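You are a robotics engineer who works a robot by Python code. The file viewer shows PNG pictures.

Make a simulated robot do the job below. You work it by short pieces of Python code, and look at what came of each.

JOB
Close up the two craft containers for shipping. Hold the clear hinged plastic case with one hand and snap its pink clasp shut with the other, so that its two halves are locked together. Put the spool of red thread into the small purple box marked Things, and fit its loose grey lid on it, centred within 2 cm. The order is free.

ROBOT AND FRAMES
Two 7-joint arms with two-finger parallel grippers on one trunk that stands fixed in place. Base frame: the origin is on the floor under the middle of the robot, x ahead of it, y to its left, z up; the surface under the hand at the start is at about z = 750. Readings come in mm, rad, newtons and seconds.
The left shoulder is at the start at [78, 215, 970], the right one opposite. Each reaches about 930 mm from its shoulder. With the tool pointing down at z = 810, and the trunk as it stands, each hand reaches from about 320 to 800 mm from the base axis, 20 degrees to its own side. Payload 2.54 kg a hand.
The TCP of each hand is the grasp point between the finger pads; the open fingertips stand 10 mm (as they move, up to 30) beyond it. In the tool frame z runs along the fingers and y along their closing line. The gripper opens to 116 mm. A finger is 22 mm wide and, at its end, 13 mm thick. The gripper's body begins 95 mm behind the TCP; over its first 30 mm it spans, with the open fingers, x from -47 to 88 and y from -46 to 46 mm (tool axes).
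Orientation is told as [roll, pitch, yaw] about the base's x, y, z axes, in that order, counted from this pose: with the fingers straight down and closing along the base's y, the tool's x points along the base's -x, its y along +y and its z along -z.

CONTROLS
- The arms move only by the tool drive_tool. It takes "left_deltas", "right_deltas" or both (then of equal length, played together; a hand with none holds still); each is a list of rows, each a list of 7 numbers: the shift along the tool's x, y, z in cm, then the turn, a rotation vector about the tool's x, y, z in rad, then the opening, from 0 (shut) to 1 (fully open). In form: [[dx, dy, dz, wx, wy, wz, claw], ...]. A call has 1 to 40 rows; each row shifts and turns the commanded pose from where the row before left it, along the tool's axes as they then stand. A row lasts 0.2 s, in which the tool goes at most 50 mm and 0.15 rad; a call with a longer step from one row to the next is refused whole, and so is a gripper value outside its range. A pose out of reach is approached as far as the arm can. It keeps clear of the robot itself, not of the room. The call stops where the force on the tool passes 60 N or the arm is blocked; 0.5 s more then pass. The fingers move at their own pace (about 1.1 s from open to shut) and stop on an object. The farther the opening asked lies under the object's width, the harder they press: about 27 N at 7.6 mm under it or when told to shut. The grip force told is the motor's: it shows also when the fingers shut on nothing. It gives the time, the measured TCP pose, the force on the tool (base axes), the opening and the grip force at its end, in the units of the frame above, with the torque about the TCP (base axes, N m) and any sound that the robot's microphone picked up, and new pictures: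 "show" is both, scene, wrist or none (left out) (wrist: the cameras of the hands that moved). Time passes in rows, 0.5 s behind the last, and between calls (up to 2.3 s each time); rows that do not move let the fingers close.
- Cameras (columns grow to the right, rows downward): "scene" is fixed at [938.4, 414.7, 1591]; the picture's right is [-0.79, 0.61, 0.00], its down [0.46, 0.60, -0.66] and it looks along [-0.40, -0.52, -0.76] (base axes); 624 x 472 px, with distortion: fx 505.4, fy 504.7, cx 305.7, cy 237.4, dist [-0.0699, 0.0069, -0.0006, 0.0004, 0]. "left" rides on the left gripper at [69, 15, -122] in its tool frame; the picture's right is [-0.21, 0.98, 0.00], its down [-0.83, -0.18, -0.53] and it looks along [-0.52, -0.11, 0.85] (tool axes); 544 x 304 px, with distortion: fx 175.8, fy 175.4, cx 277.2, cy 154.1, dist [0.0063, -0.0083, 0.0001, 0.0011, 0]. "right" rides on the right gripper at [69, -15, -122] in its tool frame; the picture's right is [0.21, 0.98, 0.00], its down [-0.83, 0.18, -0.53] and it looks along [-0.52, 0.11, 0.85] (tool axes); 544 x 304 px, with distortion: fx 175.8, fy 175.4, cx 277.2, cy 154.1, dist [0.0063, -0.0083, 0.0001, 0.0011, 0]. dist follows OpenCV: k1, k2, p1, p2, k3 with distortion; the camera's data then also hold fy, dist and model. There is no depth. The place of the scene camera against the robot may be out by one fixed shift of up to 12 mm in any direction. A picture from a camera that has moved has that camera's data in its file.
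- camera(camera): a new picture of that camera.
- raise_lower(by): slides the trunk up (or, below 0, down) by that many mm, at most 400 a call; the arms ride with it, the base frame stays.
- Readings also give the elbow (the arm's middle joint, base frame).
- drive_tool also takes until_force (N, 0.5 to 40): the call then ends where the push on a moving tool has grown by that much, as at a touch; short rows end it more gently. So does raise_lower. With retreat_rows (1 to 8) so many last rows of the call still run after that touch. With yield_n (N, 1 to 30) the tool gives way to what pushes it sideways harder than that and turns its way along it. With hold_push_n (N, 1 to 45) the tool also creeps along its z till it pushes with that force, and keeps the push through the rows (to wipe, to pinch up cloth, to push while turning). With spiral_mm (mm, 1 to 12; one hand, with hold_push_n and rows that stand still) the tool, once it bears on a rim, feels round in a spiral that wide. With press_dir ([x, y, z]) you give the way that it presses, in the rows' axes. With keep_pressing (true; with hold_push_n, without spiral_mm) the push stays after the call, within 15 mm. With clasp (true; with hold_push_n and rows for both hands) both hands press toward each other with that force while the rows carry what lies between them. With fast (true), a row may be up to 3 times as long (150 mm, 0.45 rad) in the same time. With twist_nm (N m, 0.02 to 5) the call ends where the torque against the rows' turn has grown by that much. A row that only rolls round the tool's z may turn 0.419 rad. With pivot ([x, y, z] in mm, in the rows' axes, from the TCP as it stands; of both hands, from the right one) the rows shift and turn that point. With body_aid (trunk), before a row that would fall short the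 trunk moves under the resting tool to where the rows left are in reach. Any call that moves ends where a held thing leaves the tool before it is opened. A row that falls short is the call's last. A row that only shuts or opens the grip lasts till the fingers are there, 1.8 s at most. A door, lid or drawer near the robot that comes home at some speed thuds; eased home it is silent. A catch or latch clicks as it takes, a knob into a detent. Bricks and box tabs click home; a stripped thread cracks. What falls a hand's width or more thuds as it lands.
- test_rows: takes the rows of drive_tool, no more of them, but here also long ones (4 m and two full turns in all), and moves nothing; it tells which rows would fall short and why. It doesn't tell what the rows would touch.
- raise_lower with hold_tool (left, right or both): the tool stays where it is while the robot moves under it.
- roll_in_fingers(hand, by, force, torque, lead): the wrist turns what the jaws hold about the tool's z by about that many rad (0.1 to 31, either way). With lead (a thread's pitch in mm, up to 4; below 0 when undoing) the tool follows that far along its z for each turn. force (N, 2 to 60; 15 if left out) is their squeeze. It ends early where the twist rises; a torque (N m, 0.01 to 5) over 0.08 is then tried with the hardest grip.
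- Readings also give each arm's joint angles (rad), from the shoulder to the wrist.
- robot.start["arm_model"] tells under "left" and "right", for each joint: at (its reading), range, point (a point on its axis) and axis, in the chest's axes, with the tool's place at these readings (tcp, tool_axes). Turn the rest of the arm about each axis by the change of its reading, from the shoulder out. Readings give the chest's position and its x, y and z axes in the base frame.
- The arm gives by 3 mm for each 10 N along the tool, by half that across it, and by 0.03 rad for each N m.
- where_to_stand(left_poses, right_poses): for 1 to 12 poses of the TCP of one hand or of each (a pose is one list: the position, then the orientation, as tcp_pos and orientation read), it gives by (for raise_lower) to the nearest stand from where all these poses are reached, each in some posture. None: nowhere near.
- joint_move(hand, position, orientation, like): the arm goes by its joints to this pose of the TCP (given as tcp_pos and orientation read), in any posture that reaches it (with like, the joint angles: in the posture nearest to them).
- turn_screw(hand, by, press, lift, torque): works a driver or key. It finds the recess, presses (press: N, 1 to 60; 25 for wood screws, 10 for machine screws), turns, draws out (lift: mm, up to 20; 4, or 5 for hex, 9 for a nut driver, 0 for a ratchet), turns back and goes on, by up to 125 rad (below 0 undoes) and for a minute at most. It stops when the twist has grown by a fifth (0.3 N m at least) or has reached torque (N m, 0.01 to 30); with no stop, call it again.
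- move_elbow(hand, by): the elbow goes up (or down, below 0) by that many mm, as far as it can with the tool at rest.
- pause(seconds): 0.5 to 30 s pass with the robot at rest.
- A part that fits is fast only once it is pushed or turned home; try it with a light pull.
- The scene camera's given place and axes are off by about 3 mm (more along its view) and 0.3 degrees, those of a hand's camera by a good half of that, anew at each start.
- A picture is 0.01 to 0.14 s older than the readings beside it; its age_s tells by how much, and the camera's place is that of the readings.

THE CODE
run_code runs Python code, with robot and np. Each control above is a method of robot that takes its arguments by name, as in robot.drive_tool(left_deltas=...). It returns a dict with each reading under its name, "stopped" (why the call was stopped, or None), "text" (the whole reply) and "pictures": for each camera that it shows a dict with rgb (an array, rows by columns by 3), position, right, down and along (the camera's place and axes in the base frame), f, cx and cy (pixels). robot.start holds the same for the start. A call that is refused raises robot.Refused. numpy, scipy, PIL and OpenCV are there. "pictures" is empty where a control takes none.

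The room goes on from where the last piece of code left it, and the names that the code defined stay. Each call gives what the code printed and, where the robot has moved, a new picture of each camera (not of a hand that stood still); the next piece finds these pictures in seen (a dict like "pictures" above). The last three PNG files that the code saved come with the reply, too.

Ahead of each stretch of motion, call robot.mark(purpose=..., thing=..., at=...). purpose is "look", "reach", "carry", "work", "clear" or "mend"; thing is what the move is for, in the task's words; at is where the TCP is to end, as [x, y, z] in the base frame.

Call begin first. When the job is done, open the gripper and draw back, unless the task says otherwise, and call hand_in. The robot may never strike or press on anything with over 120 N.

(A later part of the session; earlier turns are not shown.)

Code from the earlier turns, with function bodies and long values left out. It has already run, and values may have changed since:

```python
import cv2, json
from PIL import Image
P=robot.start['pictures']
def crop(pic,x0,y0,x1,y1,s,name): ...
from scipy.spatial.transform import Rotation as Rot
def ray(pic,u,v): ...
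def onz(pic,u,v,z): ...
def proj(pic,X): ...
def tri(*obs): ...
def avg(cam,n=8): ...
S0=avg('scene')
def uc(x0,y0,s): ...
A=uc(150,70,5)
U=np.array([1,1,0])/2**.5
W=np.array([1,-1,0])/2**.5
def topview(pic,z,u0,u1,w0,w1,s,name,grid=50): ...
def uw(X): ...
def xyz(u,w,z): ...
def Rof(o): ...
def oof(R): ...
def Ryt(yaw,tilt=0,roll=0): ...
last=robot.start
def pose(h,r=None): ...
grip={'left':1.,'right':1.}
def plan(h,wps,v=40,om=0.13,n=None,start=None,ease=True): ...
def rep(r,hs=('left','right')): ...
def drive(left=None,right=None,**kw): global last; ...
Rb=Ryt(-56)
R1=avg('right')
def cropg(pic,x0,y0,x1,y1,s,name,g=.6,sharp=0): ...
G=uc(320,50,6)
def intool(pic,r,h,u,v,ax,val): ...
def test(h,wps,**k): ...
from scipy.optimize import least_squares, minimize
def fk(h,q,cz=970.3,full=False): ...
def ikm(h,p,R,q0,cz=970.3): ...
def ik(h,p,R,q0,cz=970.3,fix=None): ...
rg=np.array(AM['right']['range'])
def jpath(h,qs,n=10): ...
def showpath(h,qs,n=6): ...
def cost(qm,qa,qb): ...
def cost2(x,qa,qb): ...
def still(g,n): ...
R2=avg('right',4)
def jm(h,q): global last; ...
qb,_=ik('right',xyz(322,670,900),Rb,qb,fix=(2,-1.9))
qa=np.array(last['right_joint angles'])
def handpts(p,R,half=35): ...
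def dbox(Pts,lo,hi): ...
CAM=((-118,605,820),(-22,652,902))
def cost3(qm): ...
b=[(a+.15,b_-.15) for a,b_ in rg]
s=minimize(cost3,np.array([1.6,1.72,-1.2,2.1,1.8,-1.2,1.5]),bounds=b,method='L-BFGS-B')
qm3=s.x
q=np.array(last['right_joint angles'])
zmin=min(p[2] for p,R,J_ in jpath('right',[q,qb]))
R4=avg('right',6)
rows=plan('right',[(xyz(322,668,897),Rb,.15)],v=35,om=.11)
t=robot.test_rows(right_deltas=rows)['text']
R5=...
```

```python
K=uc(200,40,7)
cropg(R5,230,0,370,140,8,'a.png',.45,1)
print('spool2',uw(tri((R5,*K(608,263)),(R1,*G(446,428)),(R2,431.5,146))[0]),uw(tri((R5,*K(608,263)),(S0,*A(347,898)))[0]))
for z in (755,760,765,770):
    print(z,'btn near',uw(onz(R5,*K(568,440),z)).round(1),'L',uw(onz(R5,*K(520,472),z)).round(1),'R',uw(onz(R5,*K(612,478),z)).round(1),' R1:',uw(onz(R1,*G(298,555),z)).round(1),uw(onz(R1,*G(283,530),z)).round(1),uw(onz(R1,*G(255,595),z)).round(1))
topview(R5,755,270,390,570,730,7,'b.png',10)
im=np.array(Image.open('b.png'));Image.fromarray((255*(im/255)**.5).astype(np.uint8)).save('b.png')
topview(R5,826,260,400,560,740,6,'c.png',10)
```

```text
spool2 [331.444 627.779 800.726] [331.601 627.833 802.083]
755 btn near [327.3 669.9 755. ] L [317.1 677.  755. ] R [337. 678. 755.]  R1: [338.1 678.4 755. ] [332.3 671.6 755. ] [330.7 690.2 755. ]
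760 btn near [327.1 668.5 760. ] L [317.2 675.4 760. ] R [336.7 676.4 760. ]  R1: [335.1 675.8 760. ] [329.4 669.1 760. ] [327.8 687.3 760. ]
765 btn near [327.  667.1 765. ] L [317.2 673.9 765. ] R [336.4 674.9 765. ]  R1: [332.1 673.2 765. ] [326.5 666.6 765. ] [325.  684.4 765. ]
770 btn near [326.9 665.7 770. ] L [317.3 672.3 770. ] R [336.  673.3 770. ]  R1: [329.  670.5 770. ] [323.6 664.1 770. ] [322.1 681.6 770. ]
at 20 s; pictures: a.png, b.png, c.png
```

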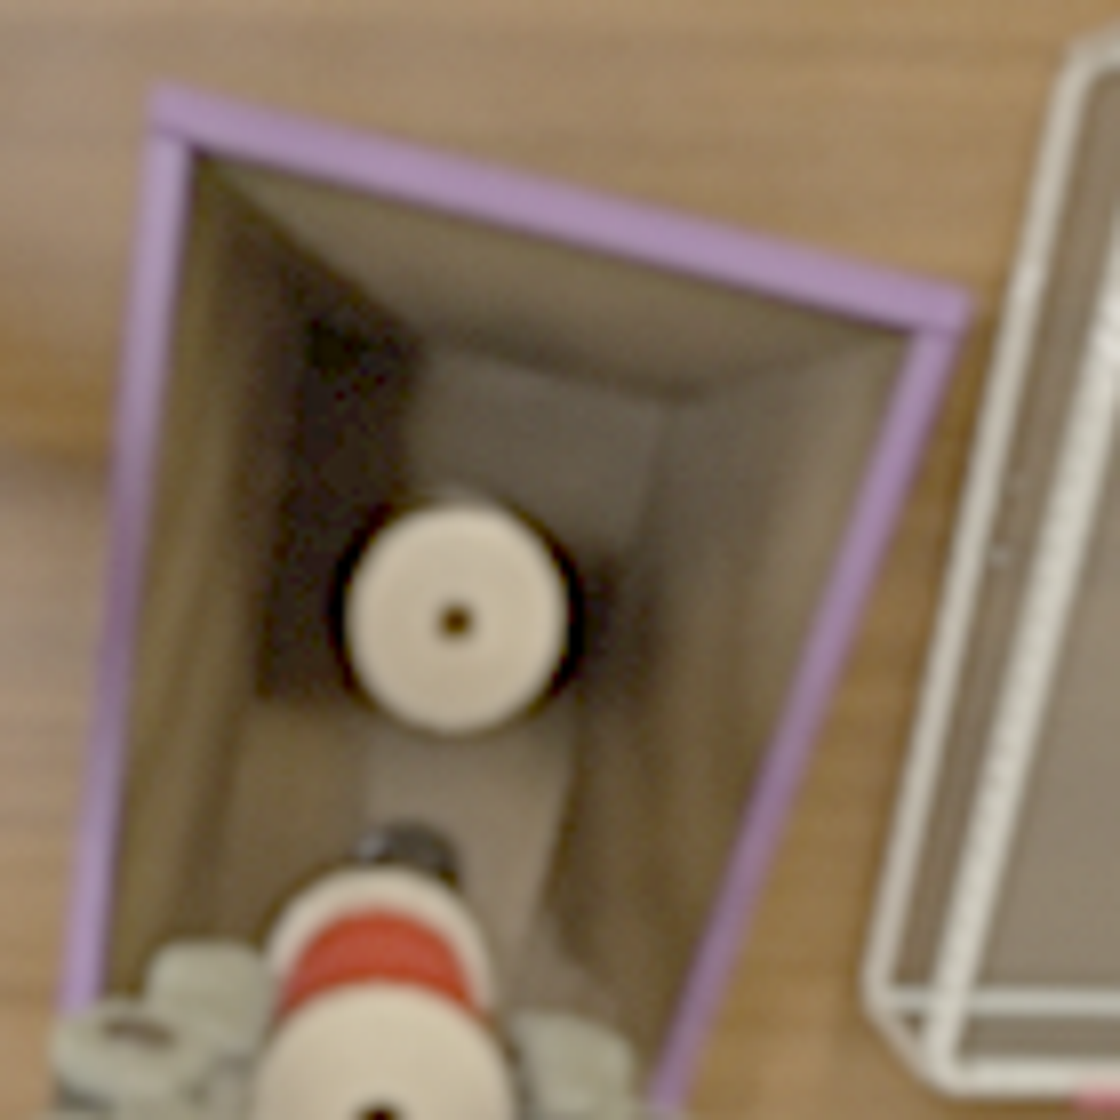

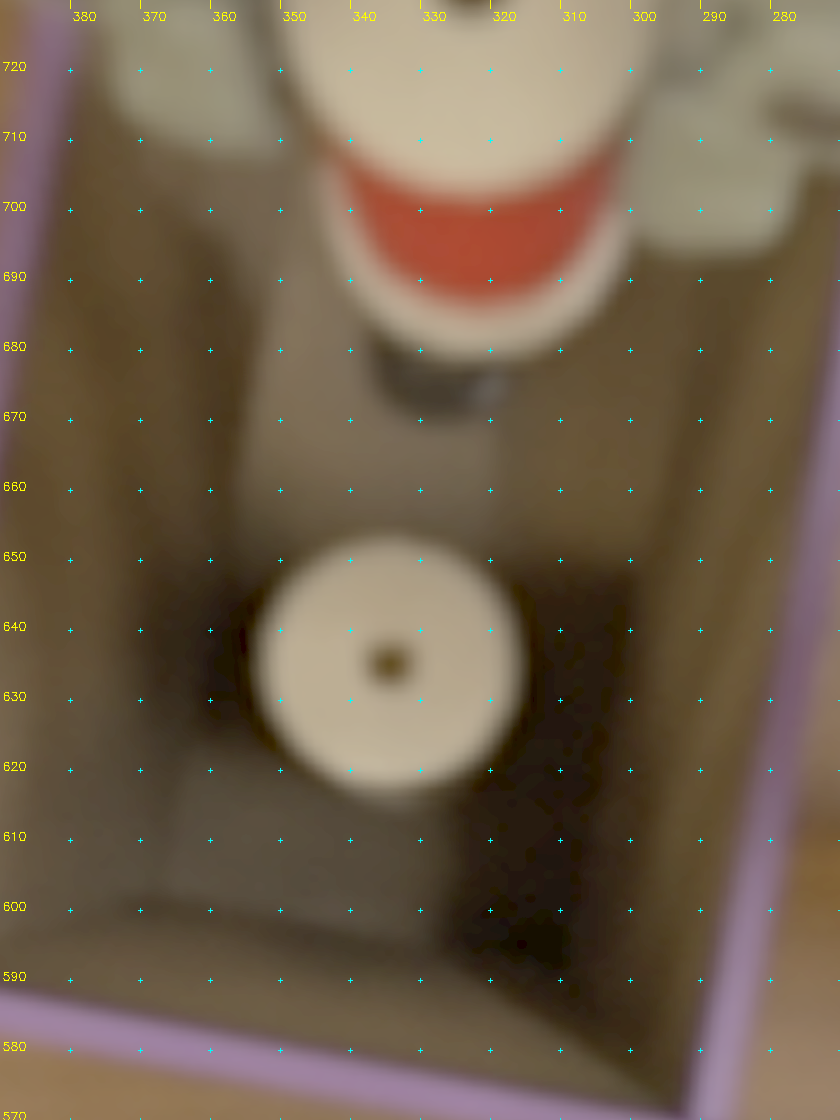

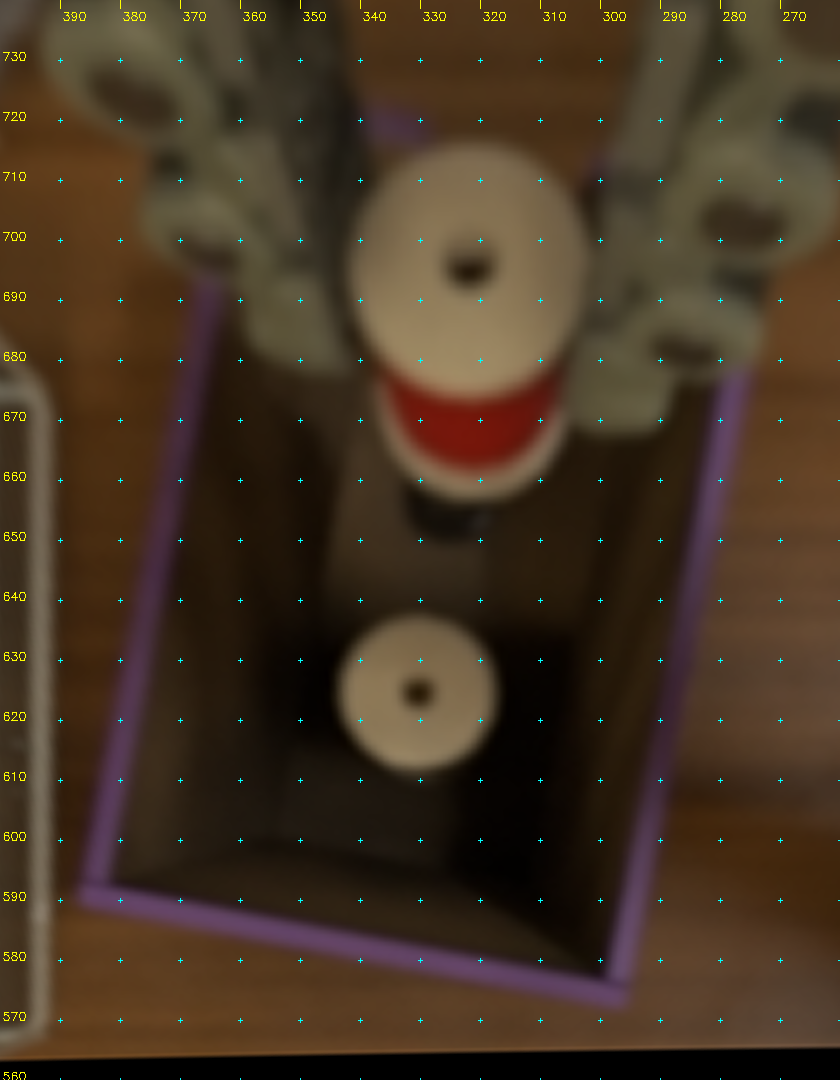

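```python
robot.mark(purpose='carry',thing='spool of red thread',at=xyz(323.5,678,814).tolist())
drive(right=plan('right',[(xyz(323.5,677,865),Rb,.15),(xyz(323.5,678,838),Rb,.15)],v=22))
drive(right=plan('right',[(xyz(323.5,678,809),Rb,.15)],n=9,ease=False),until_force=2.5)
R6=avg('right',6);S6=avg('scene',4);r6=last
cropg(R6,180,20,400,220,5,'a.png',.45,1);crop(S6,150,170,280,300,7,'b.png')
```

```text
t 21.2 stopped: None chest [49.2, -0.1, 970.0]
right uwz [323.7 677.7 839.6] rpy [  0.2   0.3 -56. ] F(uwz) [-0.4  0.4 -0.2] M [-0.01, 0.02, 0.01] w 27.2 gf 23.2 elbow [390.8, -364.9, 1024.8]
  > right joints allow a turn about the tool's z of: [1.571, -4.363]
t 23.6 stopped: stopped in row 9 (right hand): the force on the tool changed by as much as was asked; the commanded pose now lies on the row's line, as far along as the tool got chest [49.0, 0.0, 970.0]
right uwz [323.7 677.8 814.1] rpy [ -0.2  -0.4 -56. ] F(uwz) [ 0.7  1.1 -0.2] M [-0.01, 0.03, -0.04] w 27.2 gf 22.8 elbow [387.8, -366.9, 1014.4]
  > right joints allow a turn about the tool's z of: [1.571, -4.363]
  > stopped in row 9 (right hand): the force on the tool changed by as much as was asked; the commanded pose now lies on the row's line, as far along as the tool got
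at 24 s; pictures: scene, right, a.png, b.png
```

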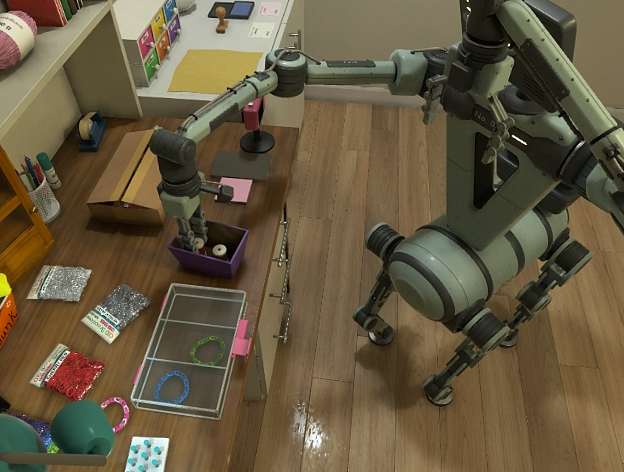

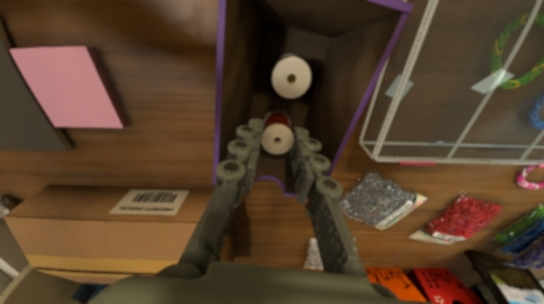

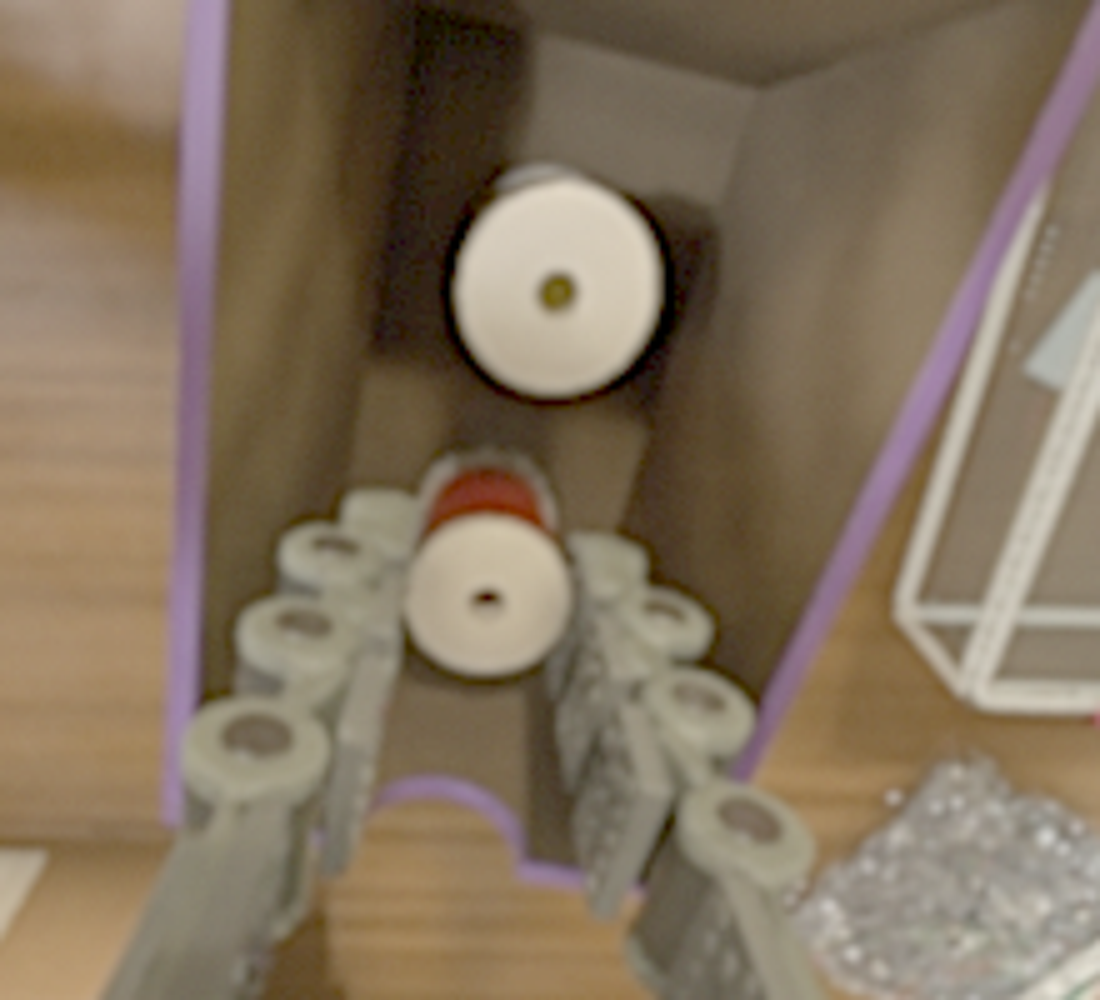

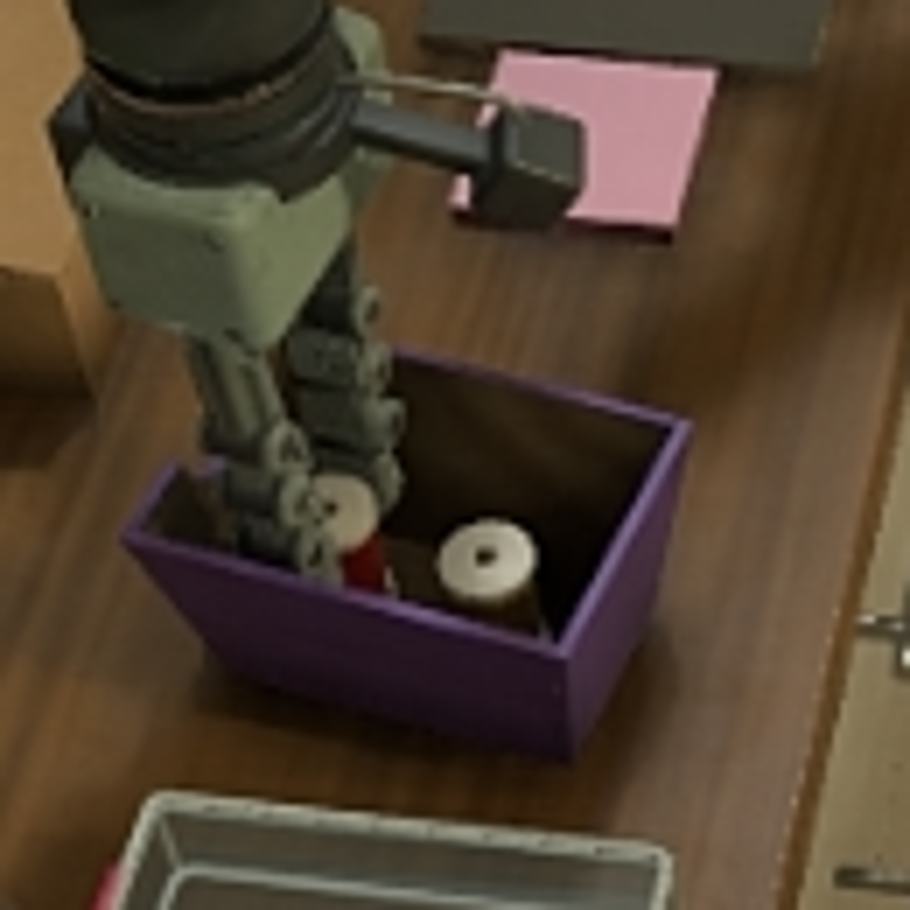

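```python
Rl=Ryt(-45)
robot.mark(purpose='clear',thing='spool of red thread',at=xyz(323.5,678,875).tolist())
grip['right']=.295
drive(right=still(.295,2)+plan('right',[(xyz(323.5,678,872),Rb,.295)],v=25),show='wrist')
R7=last['pictures']['right'];r7=last
rows=plan('right',[(xyz(280,682,882),Ryt(-54),.5),(xyz(90,704,865),Ryt(-46),.95),(xyz(29,706,825),Rl,.95)])
t=robot.test_rows(right_deltas=rows)['text'];print(len(rows),t)
if t.startswith('every') and last['stopped'] is None:
    robot.mark(purpose='reach',thing='loose grey lid',at=xyz(28,706,772).tolist())
    drive(right=rows);print(last['right_joint angles'])
    R8=avg('right',8);S8=avg('scene',4);r8=last
    topview(R8,762,-60,120,560,760,5,'b.png',10);crop(S8,150,90,300,290,6,'c.png')
cropg(R7,200,0,380,180,5,'a.png',.5,0)
```

```text
t 25.7 stopped: None chest [49.1, 0.0, 970.0]
right uwz [323.7 678.5 873.9] rpy [ -0.2   0.1 -56. ] F(uwz) [-0.8 -0.1 -0.3] M [0.02, -0.01, 0.02] w 34.2 gf 0.0 elbow [393.1, -353.1, 1038.0]
  > right joints allow a turn about the tool's z of: [1.571, -4.363]
11 every row is in reach
t 28.3 stopped: None chest [49.1, 0.0, 970.2]
right uwz [ 28.3 709.4 823. ] rpy [  0.2   0.  -44.7] F(uwz) [-0.4 -0.3 -0.8] M [-0.02, 0.01, -0.01] w 110.0 gf 0.0 elbow [192.5, -545.2, 990.1]
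  > right joints allow a turn about the tool's z of: [1.92, -4.014]
[1.759, 1.285, -1.56, 1.531, 1.62, -1.761, 1.031]
at 28 s; pictures: scene, right, b.png, c.png, a.png
```

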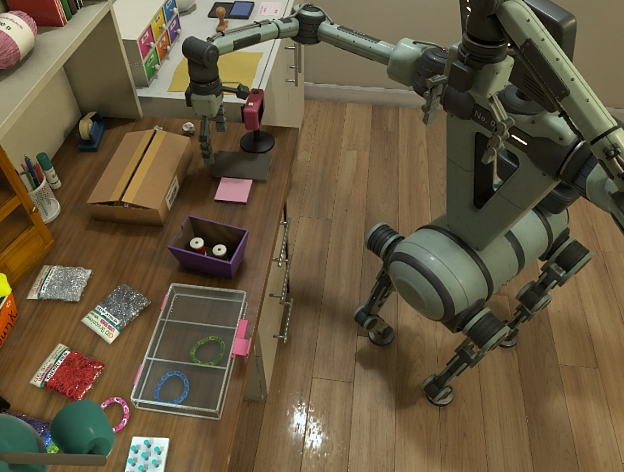

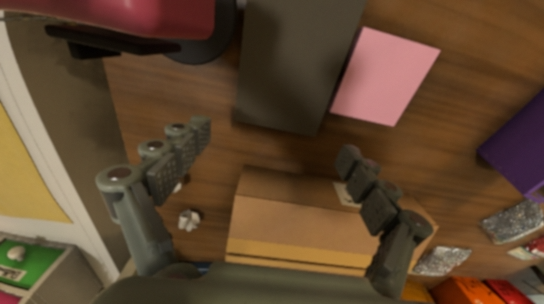

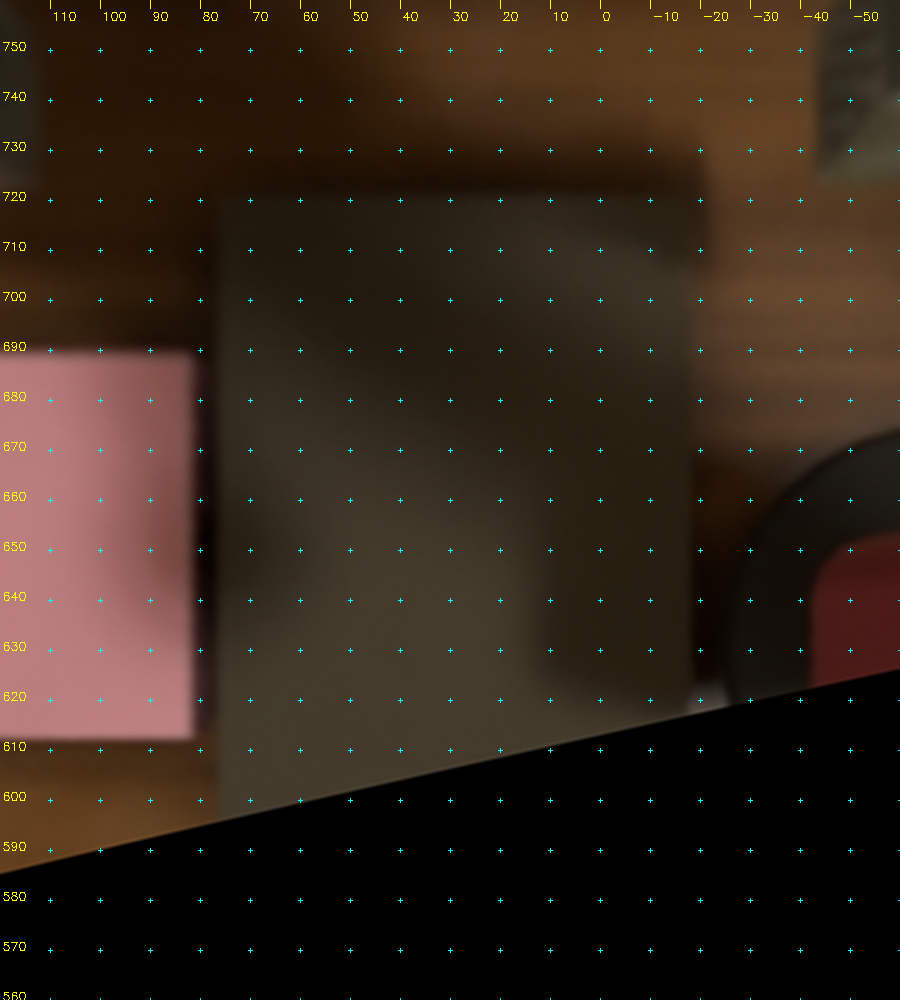

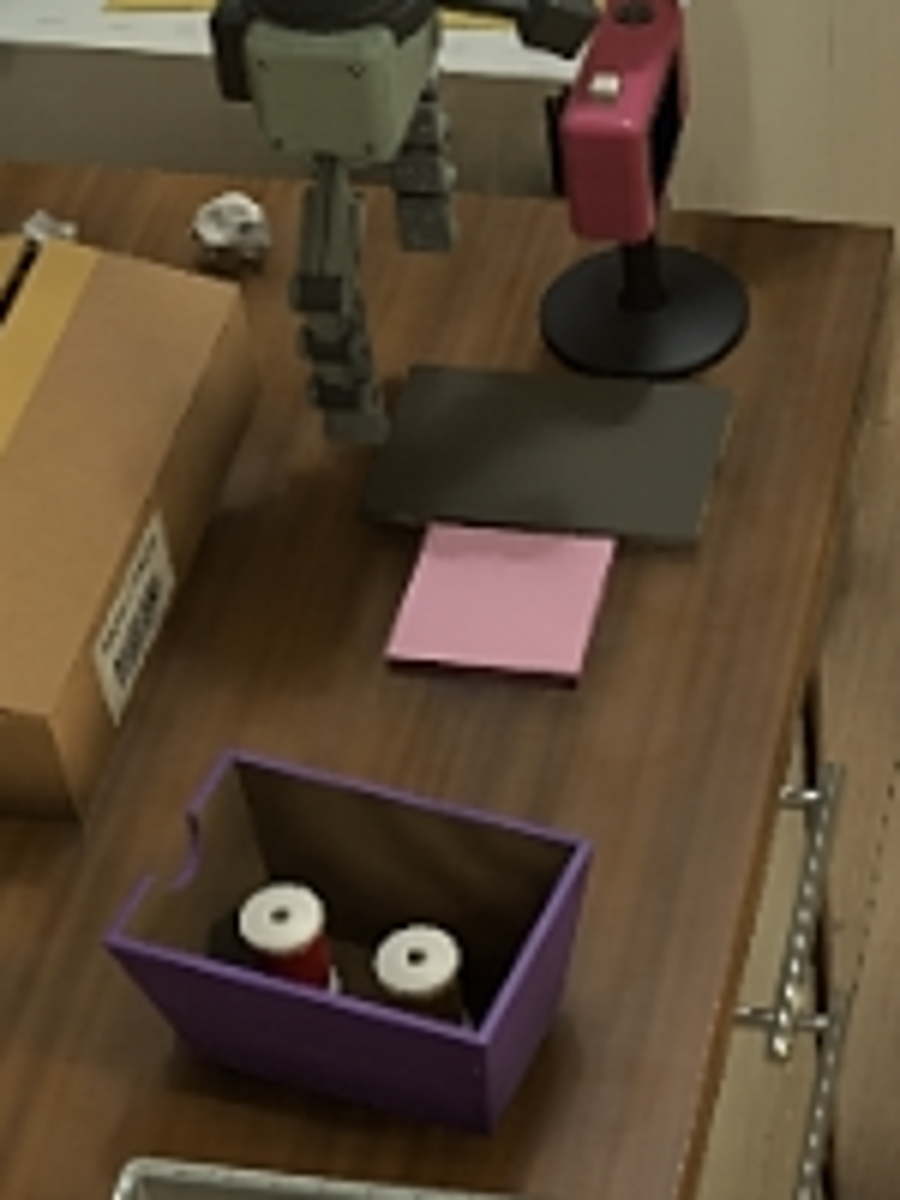

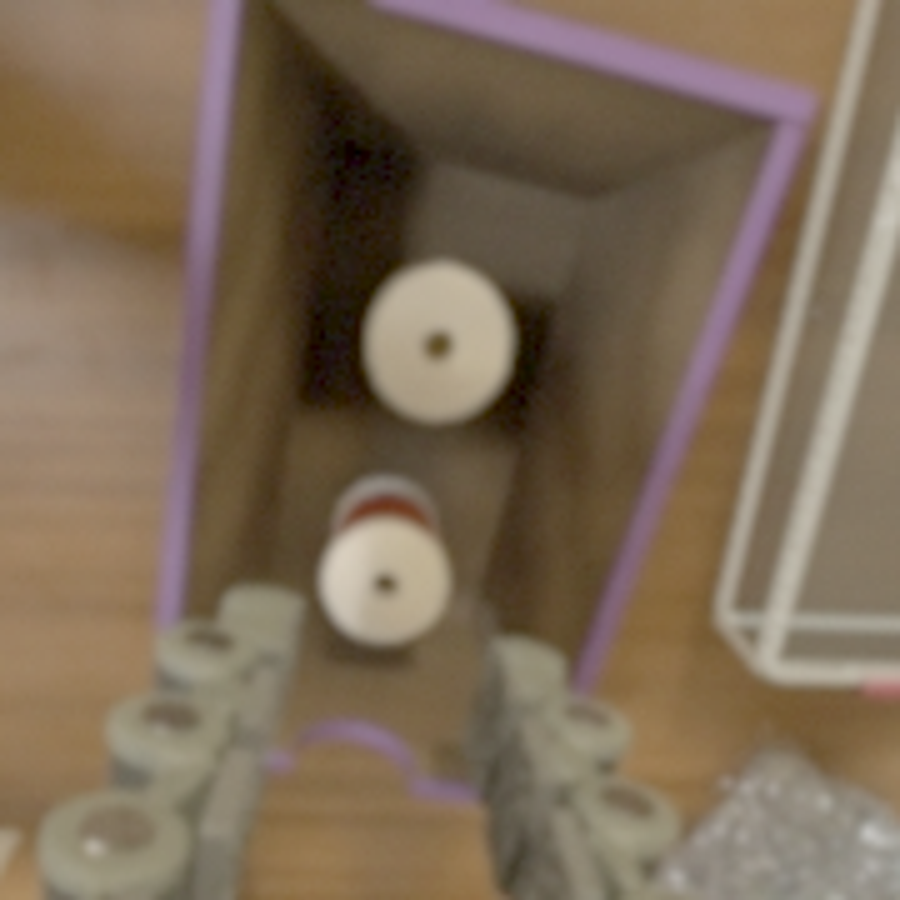

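```python
CT={}
for h in ('left','right'):
    p,R=pose(h,robot.start);c=P[h];CT[h]=(R.T@(c['position']-p),R.T@np.array([c['right'],c['down'],c['along']]).T)
def rest(h):
    c=robot.camera(camera=h)['pictures'][h];Rc=np.array([c['right'],c['down'],c['along']]).T
    R=Rot.from_matrix(Rc@CT[h][1].T).as_matrix();return c['position']-R@CT[h][0],R
st=rest('right');print(uw(st[0]),np.degrees(oof(st[1])))
drive(right=plan('right',[(xyz(29.5,707.5,790),Rl,.94),(xyz(29.5,707.5,772),Rl,.92)],v=14,start=st))
print(uw(rest('right')[0]))
if last['stopped'] is None and np.linalg.norm(last['right_wrist_force'])<3:
    drive(right=still(.70,2))
R9=avg('right',6);S9=avg('scene',4);r9=last
cropg(R9,150,0,400,200,5,'a.png',.55,1);crop(S9,180,100,290,220,9,'c.png')
```

```text
[ 29.104 710.602 824.259] [  0.155   0.    -44.726]
t 29.7 stopped: None chest [48.5, -0.2, 970.7]
right uwz [ 29.7 706.3 771. ] rpy [ -0.1   0.  -45.1] F(uwz) [-0.3  0.6  0.9] M [0.03, -0.02, 0.01] w 106.6 gf 0.1 elbow [185.8, -548.8, 981.9]
  > right joints allow a turn about the tool's z of: [1.92, -4.014]
[ 29.453 706.273 771.232]
t 30.6 stopped: None chest [48.5, -0.0, 970.7]
right uwz [ 29.7 706.3 771.4] rpy [ -0.2  -0.1 -45.1] F(uwz) [0.1 0.1 1.4] M [-0.05, 0.02, -0.02] w 94.0 gf 26.7 elbow [187.3, -548.6, 984.1]
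  > right joints allow a turn about the tool's z of: [1.92, -4.014]
at 31 s; pictures: scene, right, a.png, c.png
```

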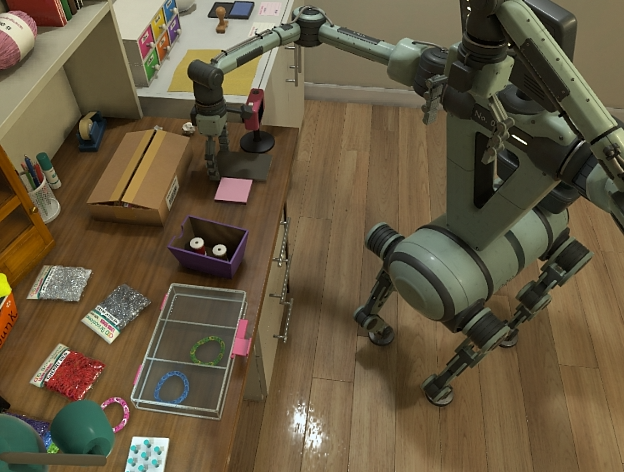

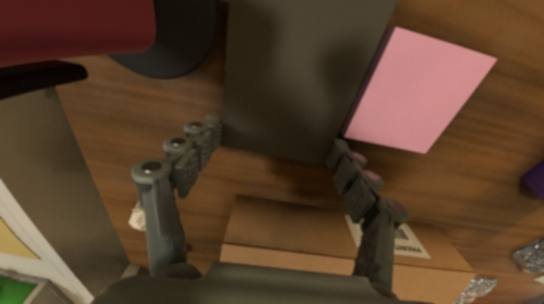

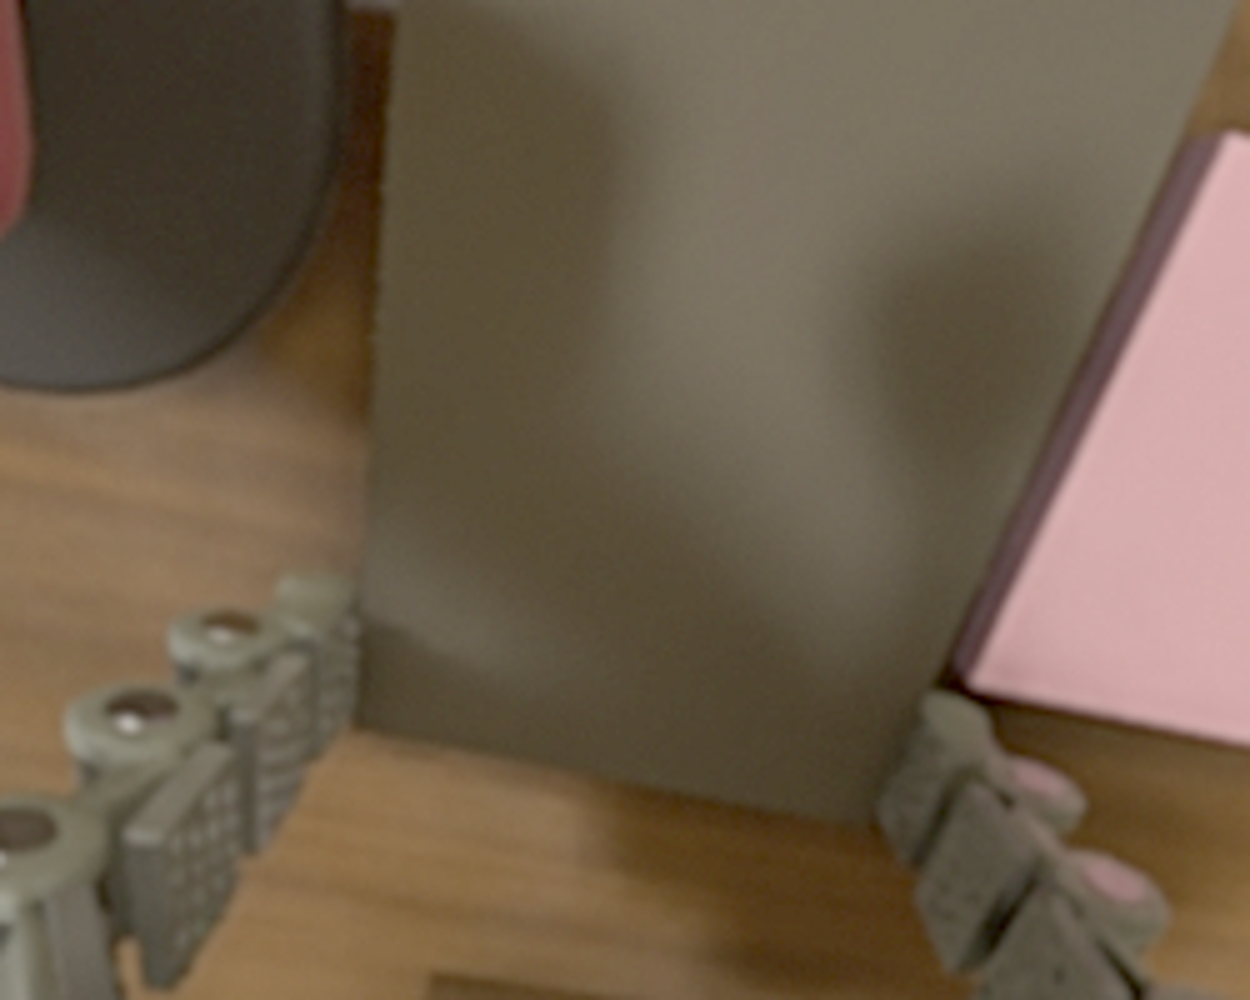

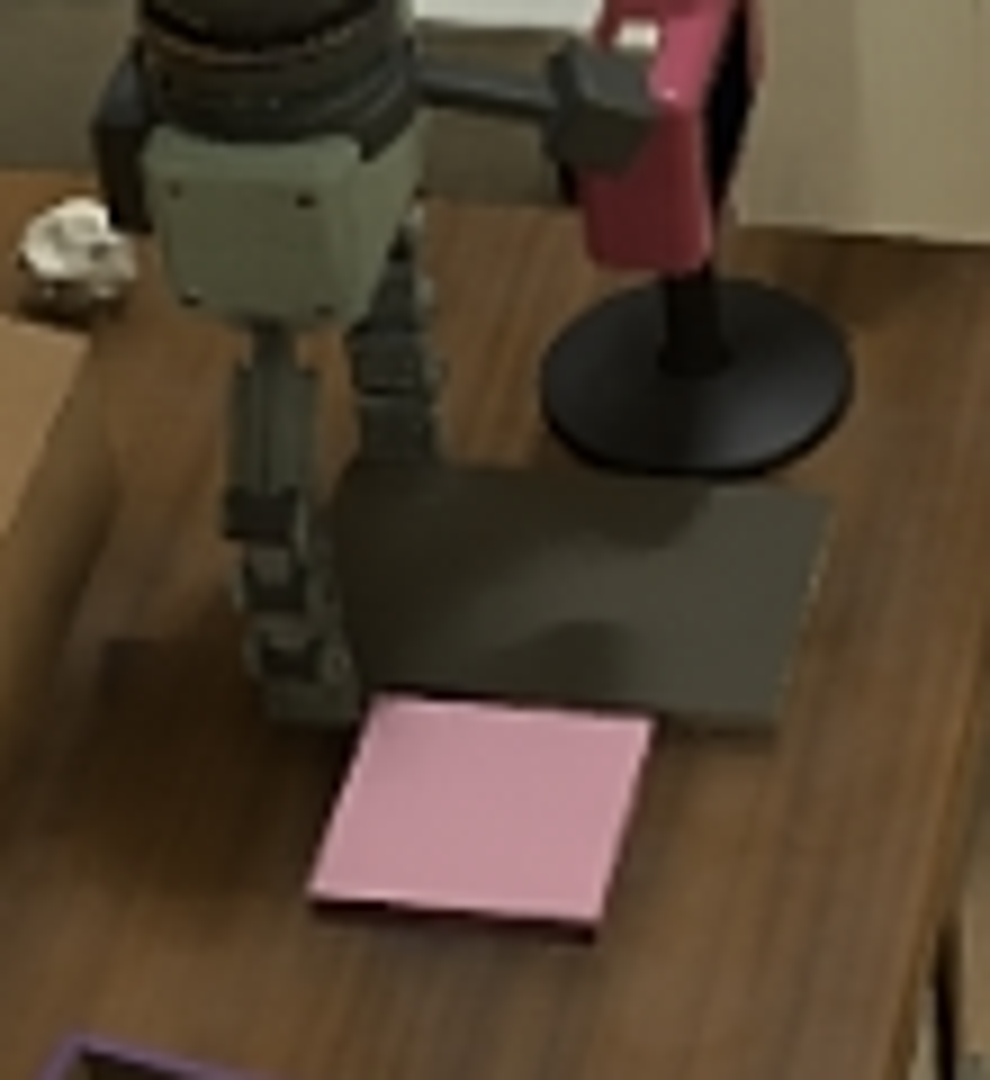

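```python
Rb2=Ryt(-55.8)
st=rest('right')
rows=plan('right',[(xyz(31,706.5,795),Rl,.7),(xyz(65,706,828),Rl,.7),(xyz(175,705,872),Ryt(-50),.7),(xyz(317.8,703,862),Rb2,.7)],v=30,start=st)
t=robot.test_rows(right_deltas=rows)['text'];print(len(rows),t)
if t.startswith('every'):
    robot.mark(purpose='carry',thing='loose grey lid',at=xyz(317.8,703,838).tolist())
    drive(right=rows)
    R10=avg('right',8);S10=avg('scene',6);r10=last
    st=rest('right');print(uw(st[0]),np.degrees(oof(st[1])))
    cropg(R10,150,0,400,200,5,'a.png',.55,1);crop(S10,140,170,270,300,8,'c.png')
```

```text
15 every row is in reach
t 34.1 stopped: None chest [49.6, -1.4, 969.4]
right uwz [317.9 699.5 862.1] rpy [  0.1  -0.1 -55.7] F(uwz) [ 0.2 -0.1 -0.3] M [-0.04, -0.05, 0.0] w 94.0 gf 27.0 elbow [395.7, -355.2, 1032.7]
  > right joints allow a turn about the tool's z of: [1.745, -4.189]
[317.506 701.612 862.948] [  0.185  -0.065 -55.75 ]
at 34 s; pictures: scene, right, a.png, c.png
```

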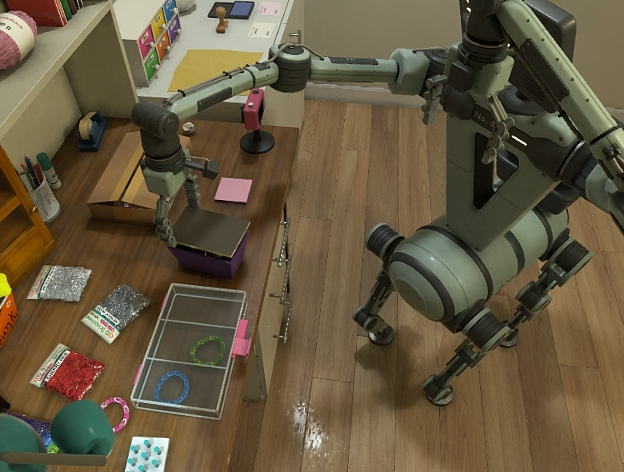

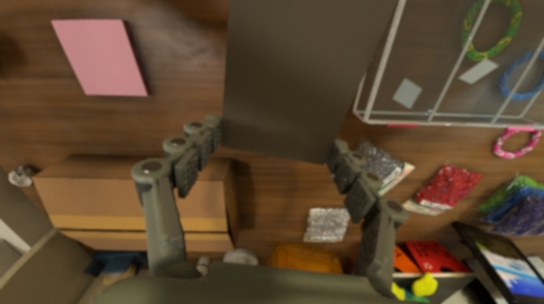

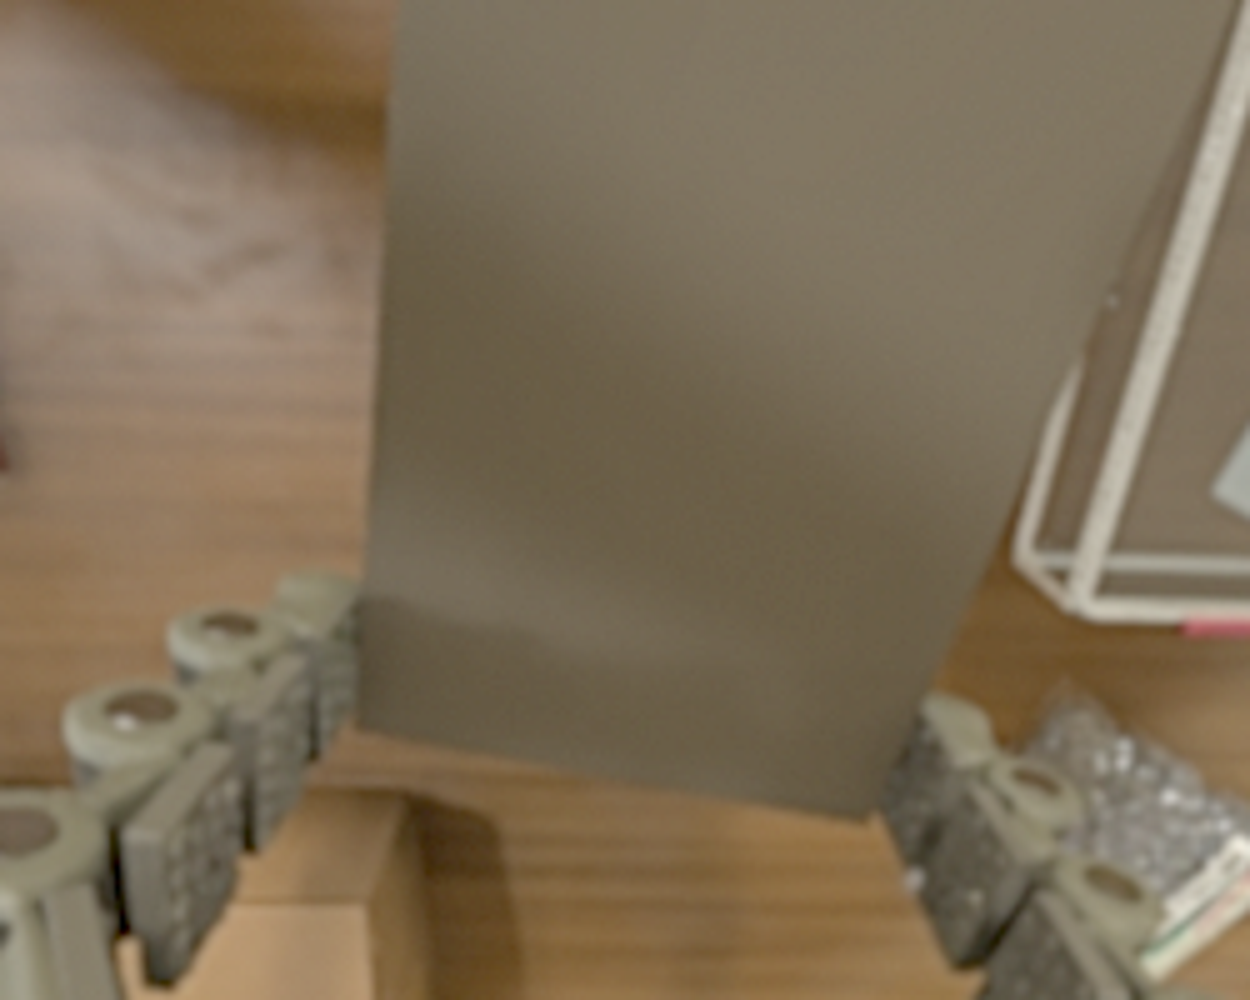

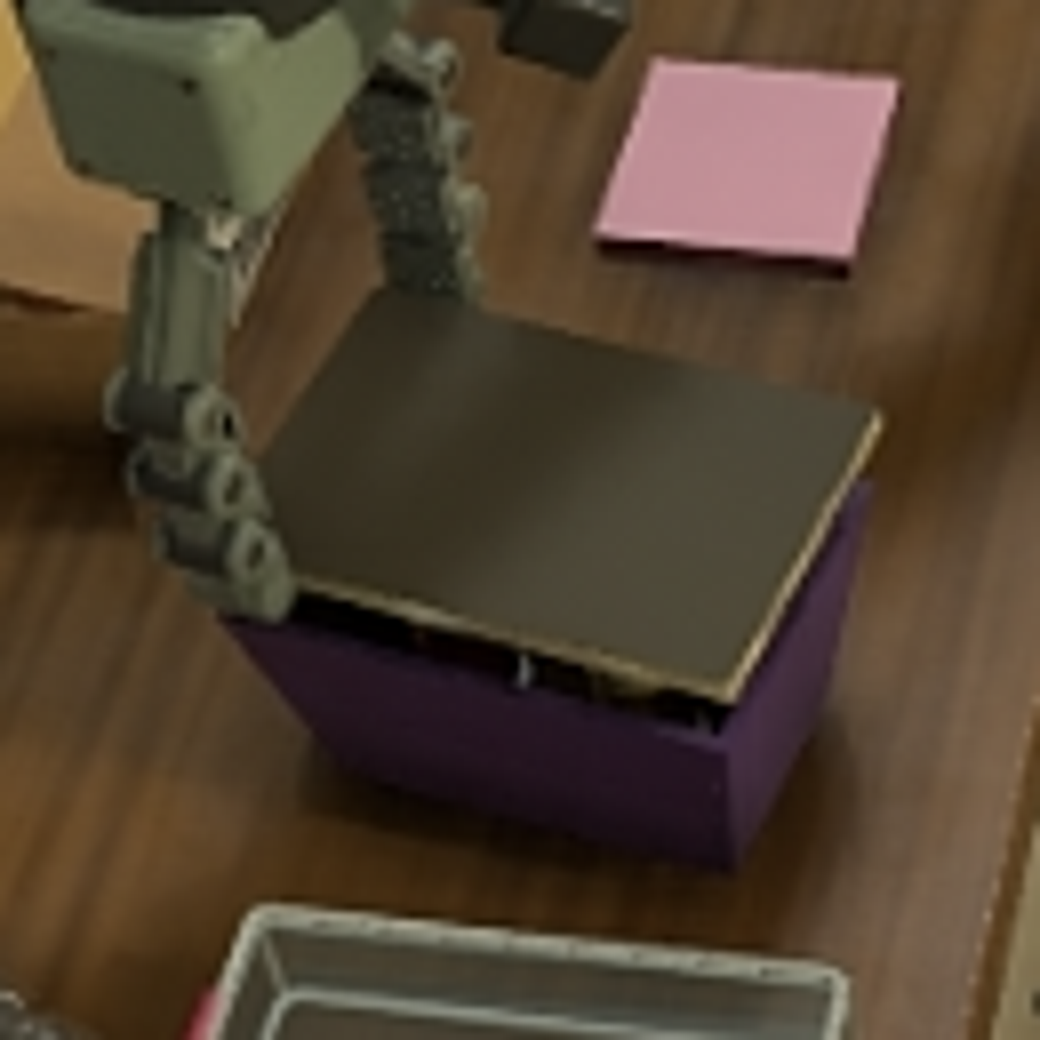

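```python
M=uc(140,170,8);N=uc(150,90,6);O=uc(230,0,8);Q=uc(150,0,5)
for z in (853,855,857): print('lid',z,[uw(onz(S10,*M(*p),z))[:2].round(1) for p in [(380,283),(882,408),(730,689)]])
for z in (826,828): print('box',z,[uw(onz(S8,*N(*p),z))[:2].round(1) for p in [(227,750),(592,843),(488,1043),(102,942)]])
bx2=tri((R5,*O(148,98)),(R2,454.5,83),(R1,*G(456,116)));print(uw(bx2[0]),bx2[1])
print('box R5',[uw(onz(R5,*O(*p),827))[:2].round(1) for p in [(150,85),(976,292)]])
for z in (7,9,11): print('lid far corners in tool',[intool(R10,{'right_tcp_pos':st[0],'right_orientation':oof(st[1])},'right',*Q(*p),2,z).round(1) for p in [(357,727),(868,823),(400,0),(1232,0)]])
topview(R7,827,260,400,560,740,5,'a.png',10)
topview(R10,854,260,400,560,740,5,'b.png',10)
Image.fromarray((255*(np.hstack([np.array(Image.open(f)) for f in('a.png','b.png')])/255)**.6).astype(np.uint8)).save('a.png')
topview(S8,827,260,400,560,740,5,'b.png',10)
topview(S10,854,260,400,560,740,5,'c.png',10)
Image.fromarray((255*(np.hstack([np.array(Image.open(f)) for f in('b.png','c.png')])/255)**.6).astype(np.uint8)).save('b.png')
import os;os.remove('c.png')
```

```text
lid 853 [array([264.8, 704.9]), array([291.6, 567.7]), array([384.6, 585.3])]
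lid 855 [array([266.6, 704. ]), array([293.4, 567.2]), array([386.1, 584.7])]
lid 857 [array([268.5, 703. ]), array([295.2, 566.6]), array([387.7, 584.1])]
box 826 [array([266.9, 708.4]), array([293.6, 572.8]), array([382.3, 588.7]), array([357.4, 725.2])]
box 828 [array([268.8, 707.5]), array([295.3, 572.3]), array([383.8, 588.1]), array([358.9, 724.3])]
[295.527 572.738 829.339] [0.8, 1.1, 1.5]
box R5 [array([295.7, 572.2]), array([387.4, 589.1])]
lid far corners in tool [array([-11. , -46.5,   7. ]), array([-11.4,  44.8,   7. ]), array([ 84.8, -46.4,   7. ]), array([105. ,  44.7,   7. ])]
lid far corners in tool [array([-12.3, -47. ,   9. ]), array([-12.7,  45.7,   9. ]), array([ 85. , -46.9,   9. ]), array([105.6,  45.7,   9. ])]
lid far corners in tool [array([-13.5, -47.5,  11. ]), array([-14. ,  46.6,  11. ]), array([ 85.2, -47.4,  11. ]), array([106.1,  46.6,  11. ])]
at 34 s; pictures: a.png, b.png
```

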